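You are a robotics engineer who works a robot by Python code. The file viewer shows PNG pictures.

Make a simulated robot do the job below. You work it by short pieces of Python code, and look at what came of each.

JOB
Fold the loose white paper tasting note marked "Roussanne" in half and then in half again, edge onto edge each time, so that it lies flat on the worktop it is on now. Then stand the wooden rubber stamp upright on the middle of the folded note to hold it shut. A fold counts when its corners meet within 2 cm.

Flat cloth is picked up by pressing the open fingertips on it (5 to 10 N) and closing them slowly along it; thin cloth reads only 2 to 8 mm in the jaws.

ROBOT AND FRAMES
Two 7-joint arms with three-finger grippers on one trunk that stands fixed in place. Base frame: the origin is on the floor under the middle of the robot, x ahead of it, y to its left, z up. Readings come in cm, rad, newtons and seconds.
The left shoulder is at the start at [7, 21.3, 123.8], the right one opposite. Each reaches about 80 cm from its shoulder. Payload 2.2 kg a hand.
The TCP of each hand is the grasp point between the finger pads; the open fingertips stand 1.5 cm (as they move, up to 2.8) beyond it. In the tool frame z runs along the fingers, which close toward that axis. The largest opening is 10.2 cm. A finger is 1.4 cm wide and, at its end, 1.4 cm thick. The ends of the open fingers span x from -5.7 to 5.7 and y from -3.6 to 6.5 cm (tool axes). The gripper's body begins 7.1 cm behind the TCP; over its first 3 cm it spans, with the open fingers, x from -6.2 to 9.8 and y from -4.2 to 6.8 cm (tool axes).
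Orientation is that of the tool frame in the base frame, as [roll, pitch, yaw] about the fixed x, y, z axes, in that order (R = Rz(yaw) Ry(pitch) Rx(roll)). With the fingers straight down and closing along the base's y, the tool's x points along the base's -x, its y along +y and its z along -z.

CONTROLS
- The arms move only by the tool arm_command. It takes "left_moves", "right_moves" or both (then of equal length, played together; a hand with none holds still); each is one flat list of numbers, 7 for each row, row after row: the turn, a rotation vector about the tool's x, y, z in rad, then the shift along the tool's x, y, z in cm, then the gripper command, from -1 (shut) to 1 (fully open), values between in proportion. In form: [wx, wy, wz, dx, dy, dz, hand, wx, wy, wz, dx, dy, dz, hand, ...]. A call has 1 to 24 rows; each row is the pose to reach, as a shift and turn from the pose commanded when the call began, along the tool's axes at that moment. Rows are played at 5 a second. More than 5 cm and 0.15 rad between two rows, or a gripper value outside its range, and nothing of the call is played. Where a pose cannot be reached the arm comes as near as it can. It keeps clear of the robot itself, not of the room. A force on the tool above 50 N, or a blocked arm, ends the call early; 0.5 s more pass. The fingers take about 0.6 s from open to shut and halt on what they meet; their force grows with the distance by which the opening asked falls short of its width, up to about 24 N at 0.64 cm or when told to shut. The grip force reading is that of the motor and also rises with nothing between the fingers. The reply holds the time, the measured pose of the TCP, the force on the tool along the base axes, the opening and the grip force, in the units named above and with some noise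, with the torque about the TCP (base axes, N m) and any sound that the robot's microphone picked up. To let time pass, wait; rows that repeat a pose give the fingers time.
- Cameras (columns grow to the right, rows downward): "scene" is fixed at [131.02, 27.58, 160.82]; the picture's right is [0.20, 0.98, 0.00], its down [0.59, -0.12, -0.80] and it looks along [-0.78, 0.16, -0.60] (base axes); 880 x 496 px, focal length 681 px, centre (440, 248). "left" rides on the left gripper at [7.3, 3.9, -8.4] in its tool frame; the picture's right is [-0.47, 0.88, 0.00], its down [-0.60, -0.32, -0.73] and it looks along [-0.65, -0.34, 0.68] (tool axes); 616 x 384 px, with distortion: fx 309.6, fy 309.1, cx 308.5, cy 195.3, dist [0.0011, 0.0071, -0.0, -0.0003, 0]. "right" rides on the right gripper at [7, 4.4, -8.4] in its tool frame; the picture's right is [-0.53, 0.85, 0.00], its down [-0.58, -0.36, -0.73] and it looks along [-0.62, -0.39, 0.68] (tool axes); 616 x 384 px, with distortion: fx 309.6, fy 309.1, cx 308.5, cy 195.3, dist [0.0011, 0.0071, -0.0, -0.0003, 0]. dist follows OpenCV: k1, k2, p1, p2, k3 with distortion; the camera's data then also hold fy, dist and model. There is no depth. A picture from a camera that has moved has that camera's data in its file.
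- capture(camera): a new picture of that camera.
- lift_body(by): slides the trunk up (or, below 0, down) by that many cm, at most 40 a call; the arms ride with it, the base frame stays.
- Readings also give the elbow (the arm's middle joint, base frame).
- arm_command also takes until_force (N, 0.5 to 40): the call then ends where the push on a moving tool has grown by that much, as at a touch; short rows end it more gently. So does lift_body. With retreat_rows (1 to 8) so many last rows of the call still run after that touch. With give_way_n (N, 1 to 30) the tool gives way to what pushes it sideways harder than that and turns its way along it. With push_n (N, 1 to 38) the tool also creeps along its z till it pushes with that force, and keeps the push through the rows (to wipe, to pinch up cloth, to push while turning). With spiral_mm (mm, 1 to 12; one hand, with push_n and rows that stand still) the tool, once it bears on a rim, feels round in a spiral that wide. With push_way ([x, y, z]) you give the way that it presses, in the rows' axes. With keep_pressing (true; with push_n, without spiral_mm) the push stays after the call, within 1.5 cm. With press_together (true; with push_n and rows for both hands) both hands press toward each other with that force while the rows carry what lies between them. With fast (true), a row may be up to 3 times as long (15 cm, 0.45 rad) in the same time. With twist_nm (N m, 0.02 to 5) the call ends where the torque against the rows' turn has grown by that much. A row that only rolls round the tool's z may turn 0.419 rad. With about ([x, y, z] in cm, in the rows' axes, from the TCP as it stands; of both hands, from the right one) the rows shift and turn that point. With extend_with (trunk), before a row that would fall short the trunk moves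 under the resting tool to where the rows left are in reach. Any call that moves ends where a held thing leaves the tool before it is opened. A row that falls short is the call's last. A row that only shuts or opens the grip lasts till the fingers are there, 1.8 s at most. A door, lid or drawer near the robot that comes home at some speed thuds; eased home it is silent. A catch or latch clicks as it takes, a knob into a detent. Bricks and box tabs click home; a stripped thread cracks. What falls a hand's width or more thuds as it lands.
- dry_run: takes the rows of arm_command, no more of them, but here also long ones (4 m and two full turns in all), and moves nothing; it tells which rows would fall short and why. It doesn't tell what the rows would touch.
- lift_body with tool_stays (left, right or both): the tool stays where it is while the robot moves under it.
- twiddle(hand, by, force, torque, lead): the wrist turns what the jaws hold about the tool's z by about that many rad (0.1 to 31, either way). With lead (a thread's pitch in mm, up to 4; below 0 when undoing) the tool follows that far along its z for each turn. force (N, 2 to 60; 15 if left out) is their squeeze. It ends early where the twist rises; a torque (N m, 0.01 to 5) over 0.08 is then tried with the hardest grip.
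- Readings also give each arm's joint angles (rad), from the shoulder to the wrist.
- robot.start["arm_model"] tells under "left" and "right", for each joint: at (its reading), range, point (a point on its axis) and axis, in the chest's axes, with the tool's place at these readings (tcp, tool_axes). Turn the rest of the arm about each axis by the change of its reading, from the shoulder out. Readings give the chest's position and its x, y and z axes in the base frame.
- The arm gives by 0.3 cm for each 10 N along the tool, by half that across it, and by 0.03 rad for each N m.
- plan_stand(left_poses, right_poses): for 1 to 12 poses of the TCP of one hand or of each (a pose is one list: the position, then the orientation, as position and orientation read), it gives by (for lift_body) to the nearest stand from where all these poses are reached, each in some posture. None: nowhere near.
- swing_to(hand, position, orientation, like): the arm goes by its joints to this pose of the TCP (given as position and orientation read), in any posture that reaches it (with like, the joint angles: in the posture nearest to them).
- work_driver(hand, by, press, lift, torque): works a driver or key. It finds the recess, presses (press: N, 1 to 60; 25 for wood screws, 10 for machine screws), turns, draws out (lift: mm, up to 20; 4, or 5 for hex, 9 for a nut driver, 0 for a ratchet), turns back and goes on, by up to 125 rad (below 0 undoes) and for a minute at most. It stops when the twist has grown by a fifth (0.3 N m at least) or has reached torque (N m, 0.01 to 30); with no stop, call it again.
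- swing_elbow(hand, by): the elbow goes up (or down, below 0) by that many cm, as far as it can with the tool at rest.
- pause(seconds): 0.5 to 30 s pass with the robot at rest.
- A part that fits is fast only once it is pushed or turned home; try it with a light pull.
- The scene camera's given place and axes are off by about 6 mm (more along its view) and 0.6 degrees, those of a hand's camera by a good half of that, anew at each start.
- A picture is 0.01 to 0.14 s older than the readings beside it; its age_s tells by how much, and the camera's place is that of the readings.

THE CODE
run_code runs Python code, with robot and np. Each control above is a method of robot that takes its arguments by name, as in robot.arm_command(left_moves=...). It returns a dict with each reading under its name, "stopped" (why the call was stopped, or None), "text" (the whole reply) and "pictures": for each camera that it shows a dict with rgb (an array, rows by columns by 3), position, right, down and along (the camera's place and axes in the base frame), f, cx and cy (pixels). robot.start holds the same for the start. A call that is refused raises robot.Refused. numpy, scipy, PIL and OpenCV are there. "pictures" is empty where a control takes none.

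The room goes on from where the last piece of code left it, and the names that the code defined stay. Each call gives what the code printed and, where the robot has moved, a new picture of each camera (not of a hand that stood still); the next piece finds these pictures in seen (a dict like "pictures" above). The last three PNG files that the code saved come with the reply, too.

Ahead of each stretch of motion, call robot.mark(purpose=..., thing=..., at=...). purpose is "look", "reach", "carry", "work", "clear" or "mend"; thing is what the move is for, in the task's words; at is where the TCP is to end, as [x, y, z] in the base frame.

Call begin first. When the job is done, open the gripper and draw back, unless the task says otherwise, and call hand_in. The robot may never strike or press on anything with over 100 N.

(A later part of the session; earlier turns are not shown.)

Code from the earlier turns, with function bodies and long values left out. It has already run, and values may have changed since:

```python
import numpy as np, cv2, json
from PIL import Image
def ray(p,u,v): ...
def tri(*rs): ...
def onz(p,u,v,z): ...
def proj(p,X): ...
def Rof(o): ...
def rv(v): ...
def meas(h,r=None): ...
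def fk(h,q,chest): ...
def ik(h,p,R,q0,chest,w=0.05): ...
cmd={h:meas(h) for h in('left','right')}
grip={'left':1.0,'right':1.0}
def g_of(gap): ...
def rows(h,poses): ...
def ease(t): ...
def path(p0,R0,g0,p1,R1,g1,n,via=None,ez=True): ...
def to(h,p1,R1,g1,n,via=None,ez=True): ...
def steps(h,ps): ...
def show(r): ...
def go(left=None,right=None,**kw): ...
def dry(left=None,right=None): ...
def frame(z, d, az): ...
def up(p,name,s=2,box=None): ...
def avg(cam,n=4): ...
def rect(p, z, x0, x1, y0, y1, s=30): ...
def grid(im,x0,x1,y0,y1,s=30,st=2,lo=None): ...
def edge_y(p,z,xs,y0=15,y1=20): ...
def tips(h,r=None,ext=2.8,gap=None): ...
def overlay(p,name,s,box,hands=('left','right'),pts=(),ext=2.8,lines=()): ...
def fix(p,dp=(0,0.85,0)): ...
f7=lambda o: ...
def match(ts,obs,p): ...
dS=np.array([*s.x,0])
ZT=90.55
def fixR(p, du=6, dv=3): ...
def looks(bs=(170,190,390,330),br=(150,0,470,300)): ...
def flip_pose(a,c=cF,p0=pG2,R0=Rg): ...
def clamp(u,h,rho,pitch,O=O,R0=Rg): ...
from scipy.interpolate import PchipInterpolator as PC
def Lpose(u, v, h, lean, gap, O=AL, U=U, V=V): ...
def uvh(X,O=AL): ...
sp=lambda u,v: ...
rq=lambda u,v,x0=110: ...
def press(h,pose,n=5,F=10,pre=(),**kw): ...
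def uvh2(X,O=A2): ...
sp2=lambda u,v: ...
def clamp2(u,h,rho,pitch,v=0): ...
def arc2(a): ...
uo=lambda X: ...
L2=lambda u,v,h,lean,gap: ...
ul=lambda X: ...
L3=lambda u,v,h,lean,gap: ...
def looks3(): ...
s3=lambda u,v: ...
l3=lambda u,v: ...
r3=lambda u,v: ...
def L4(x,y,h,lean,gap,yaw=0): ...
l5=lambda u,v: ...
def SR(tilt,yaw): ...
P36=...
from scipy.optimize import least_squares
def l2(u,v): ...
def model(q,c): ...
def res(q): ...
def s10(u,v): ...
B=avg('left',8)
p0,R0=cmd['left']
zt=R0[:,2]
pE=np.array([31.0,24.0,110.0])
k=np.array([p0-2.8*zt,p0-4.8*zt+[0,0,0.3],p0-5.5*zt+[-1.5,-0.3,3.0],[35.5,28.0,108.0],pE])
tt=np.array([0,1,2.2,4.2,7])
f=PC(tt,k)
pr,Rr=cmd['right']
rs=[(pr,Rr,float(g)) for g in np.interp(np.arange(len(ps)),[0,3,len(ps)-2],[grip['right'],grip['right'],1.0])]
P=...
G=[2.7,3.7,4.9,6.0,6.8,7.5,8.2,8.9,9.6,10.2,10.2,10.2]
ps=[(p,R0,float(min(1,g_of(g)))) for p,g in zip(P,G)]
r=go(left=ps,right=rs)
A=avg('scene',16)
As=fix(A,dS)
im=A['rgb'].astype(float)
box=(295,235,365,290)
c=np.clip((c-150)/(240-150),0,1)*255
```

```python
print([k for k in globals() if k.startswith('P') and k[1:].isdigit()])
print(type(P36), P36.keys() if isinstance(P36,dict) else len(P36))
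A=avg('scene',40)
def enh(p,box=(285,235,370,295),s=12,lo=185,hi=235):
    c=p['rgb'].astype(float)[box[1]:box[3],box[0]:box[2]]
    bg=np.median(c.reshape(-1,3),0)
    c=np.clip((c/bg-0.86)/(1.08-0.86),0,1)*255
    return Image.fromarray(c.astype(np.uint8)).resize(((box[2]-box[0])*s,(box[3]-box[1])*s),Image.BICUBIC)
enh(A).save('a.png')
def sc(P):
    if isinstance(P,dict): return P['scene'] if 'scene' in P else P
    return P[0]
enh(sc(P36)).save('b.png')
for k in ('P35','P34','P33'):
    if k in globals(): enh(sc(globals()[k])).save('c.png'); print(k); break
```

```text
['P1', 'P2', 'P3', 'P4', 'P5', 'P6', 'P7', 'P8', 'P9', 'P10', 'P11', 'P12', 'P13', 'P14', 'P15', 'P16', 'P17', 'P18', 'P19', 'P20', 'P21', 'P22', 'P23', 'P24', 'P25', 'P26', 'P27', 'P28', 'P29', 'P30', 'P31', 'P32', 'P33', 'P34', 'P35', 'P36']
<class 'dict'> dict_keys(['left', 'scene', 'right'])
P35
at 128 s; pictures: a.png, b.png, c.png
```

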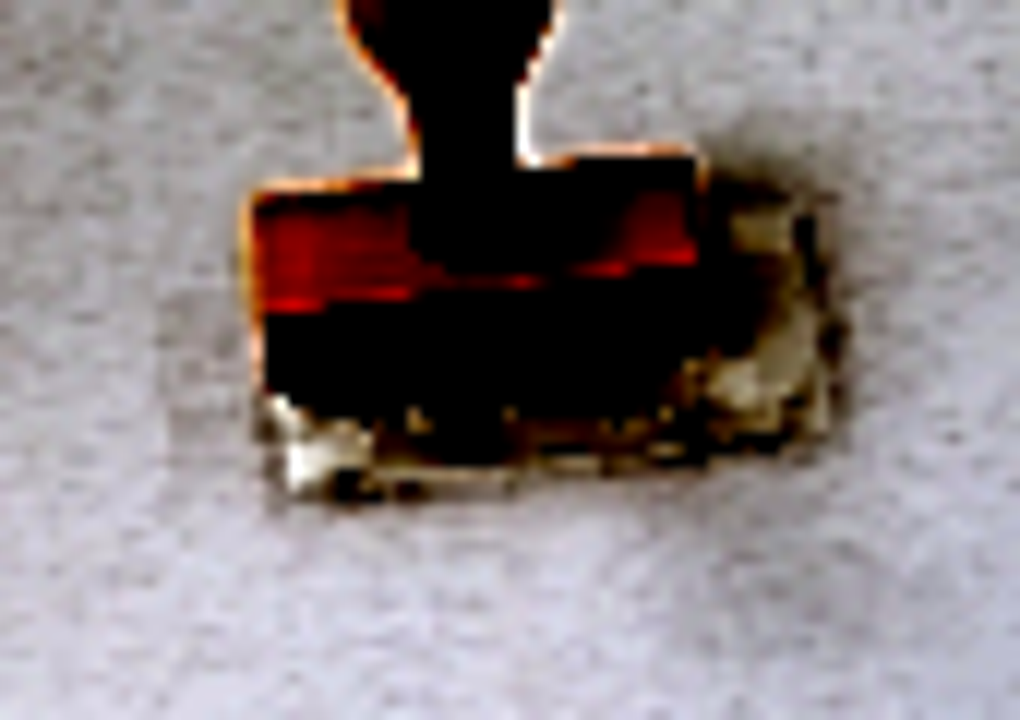

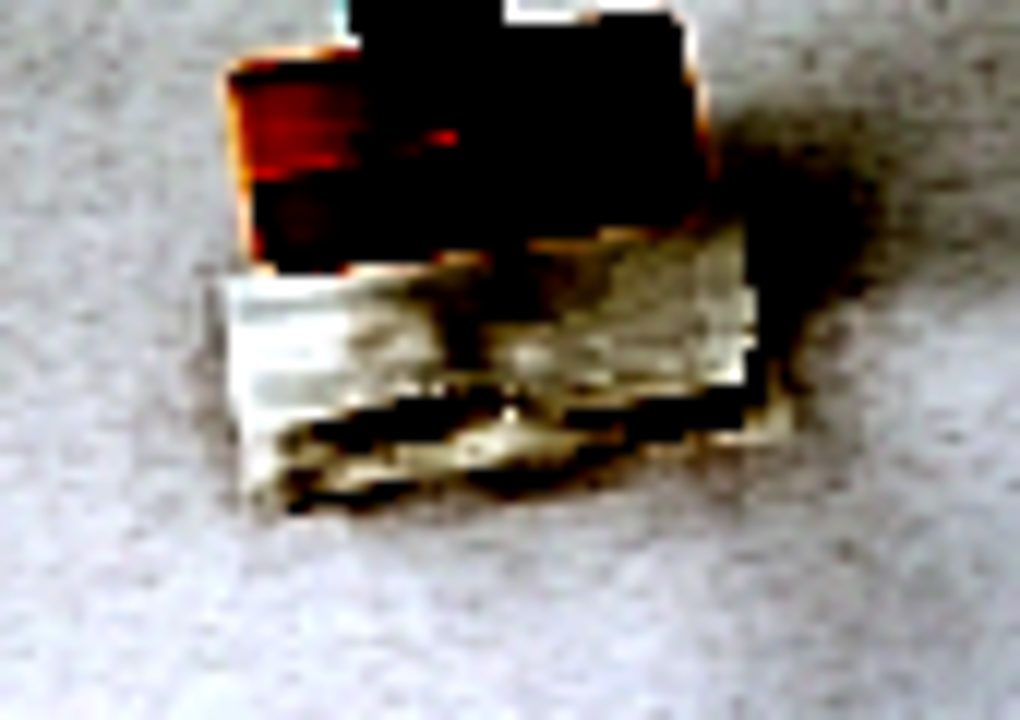

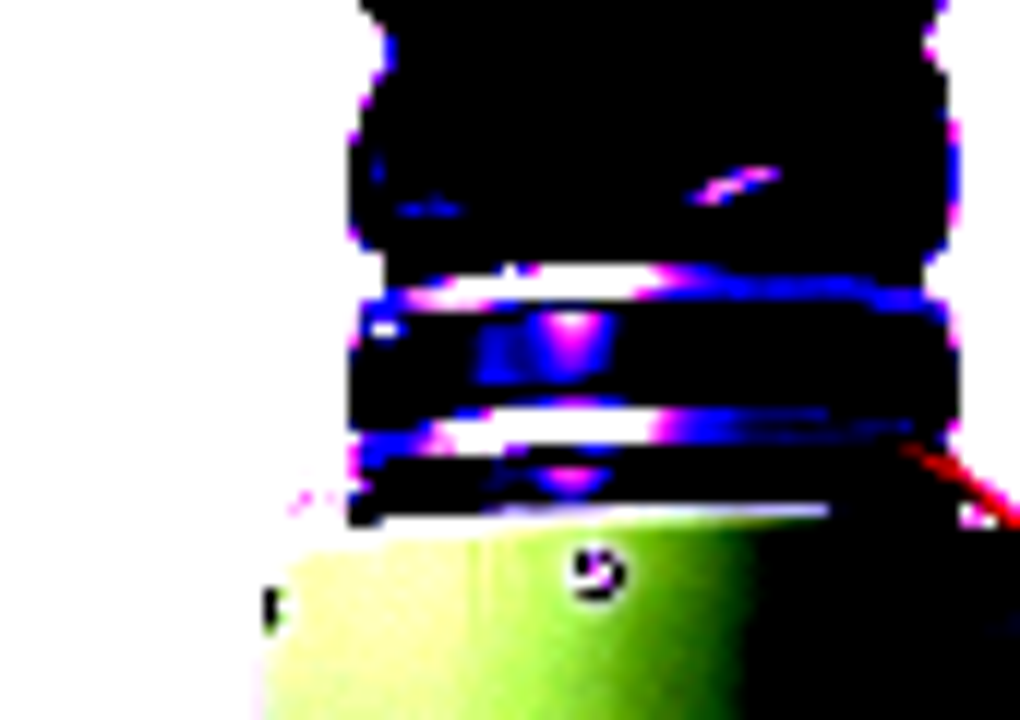

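```python
r=robot.pause(seconds=3)
A2=avg('scene',24); As=fix(A2,dS)
d=np.abs(A2['rgb'].astype(float)-A['rgb'].astype(float))[215:290,295:365].mean(2)
print('max change',d.max(),d.mean())
def s12(u,v): return np.array([285+u/12-.5,210+v/12-.5])
ob=[(s12(255,505),(-1,-1,0)),(s12(692,458),(-1,1,0)),(s12(705,558),(1,1,0)),(s12(265,610),(1,-1,0))]
def rs2(q):
    R=rv(q[3:6])
    o=[proj(As,q[:3]+R@(np.array(c)*[1.22,2.91,1.42]))-uv for uv,c in ob]
    o.append(proj(As,q[:3]+R@[0,0,4.15])-s12(450,285))
    o.append([3*(q[2]-92.8)])
    return np.concatenate(o)
s=least_squares(rs2,[40.6,27.2,92.8,0,0,0]);print(s.x[:3],np.degrees(s.x[3:]),s.cost)
up(A2,'a.png',12,(285,210,375,300))
S0=robot.start['pictures']['scene']['rgb']
Image.fromarray(np.vstack([S0,A2['rgb']])).save('b.png')
```

```text
max change 2.3333333333333335 0.18946031746031744
[40.39 27.17 92.83] [-0.42 -0.85 -0.06] 0.31698796257160305
at 131 s; pictures: scene, a.png, b.png
```

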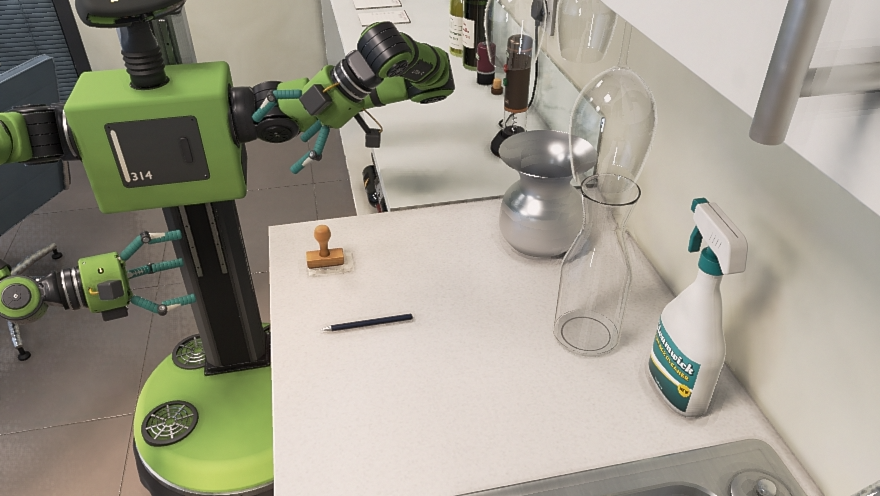

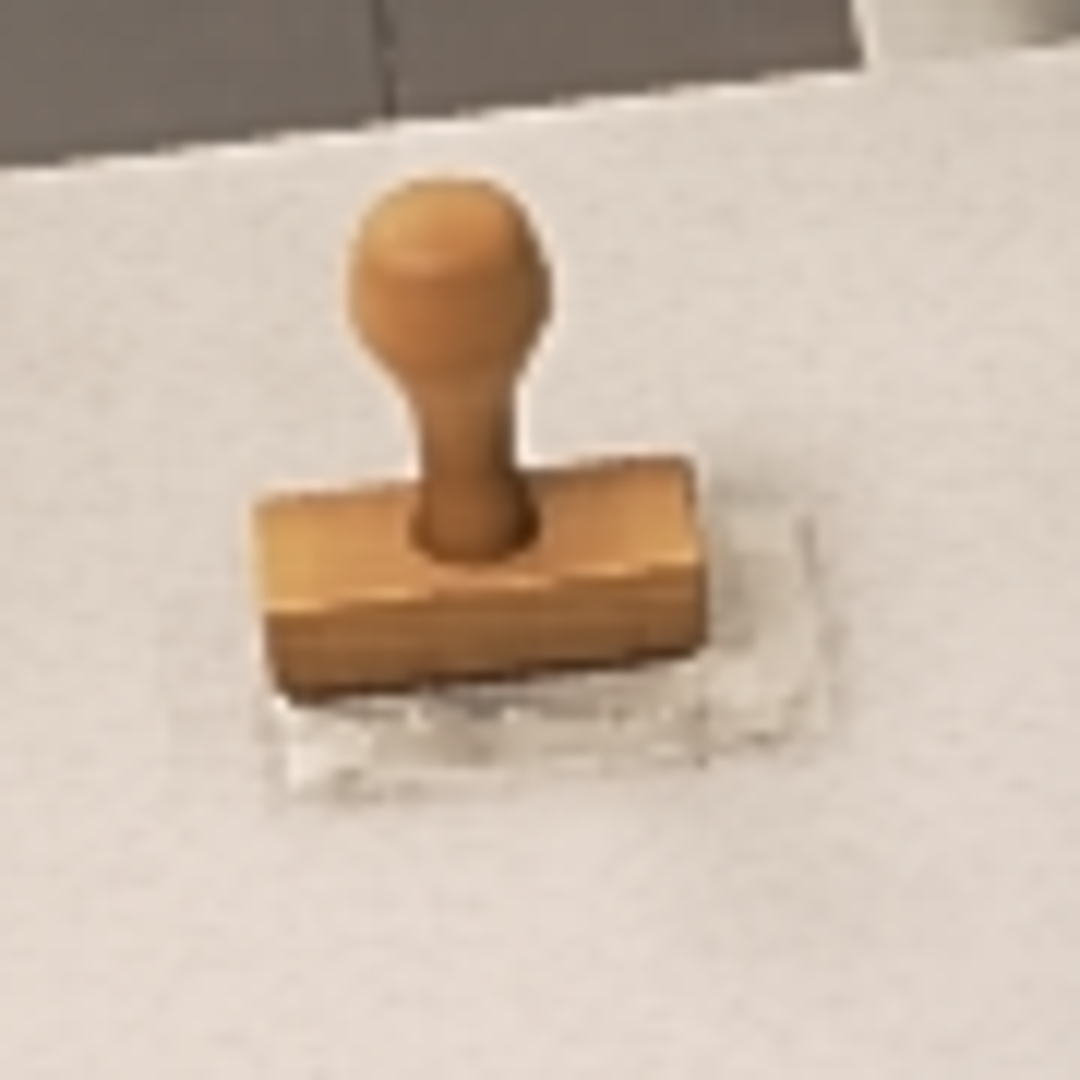

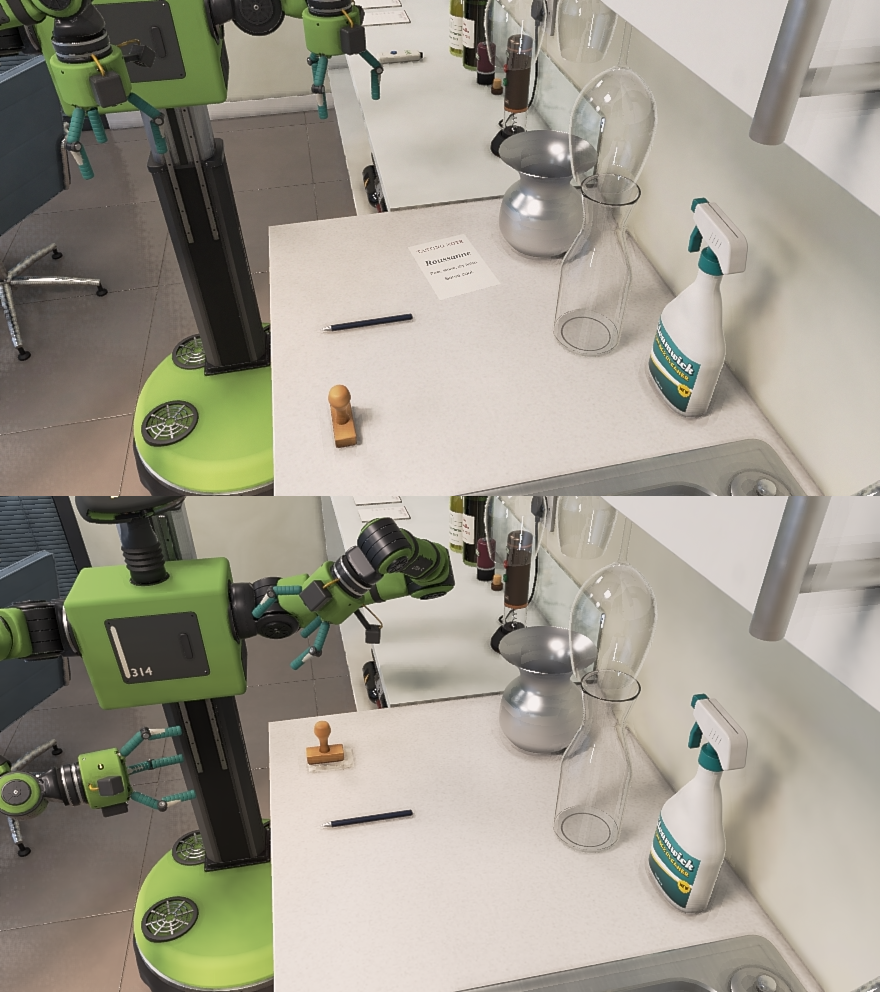

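Request:
hand_in()

```text
Handed in.
```

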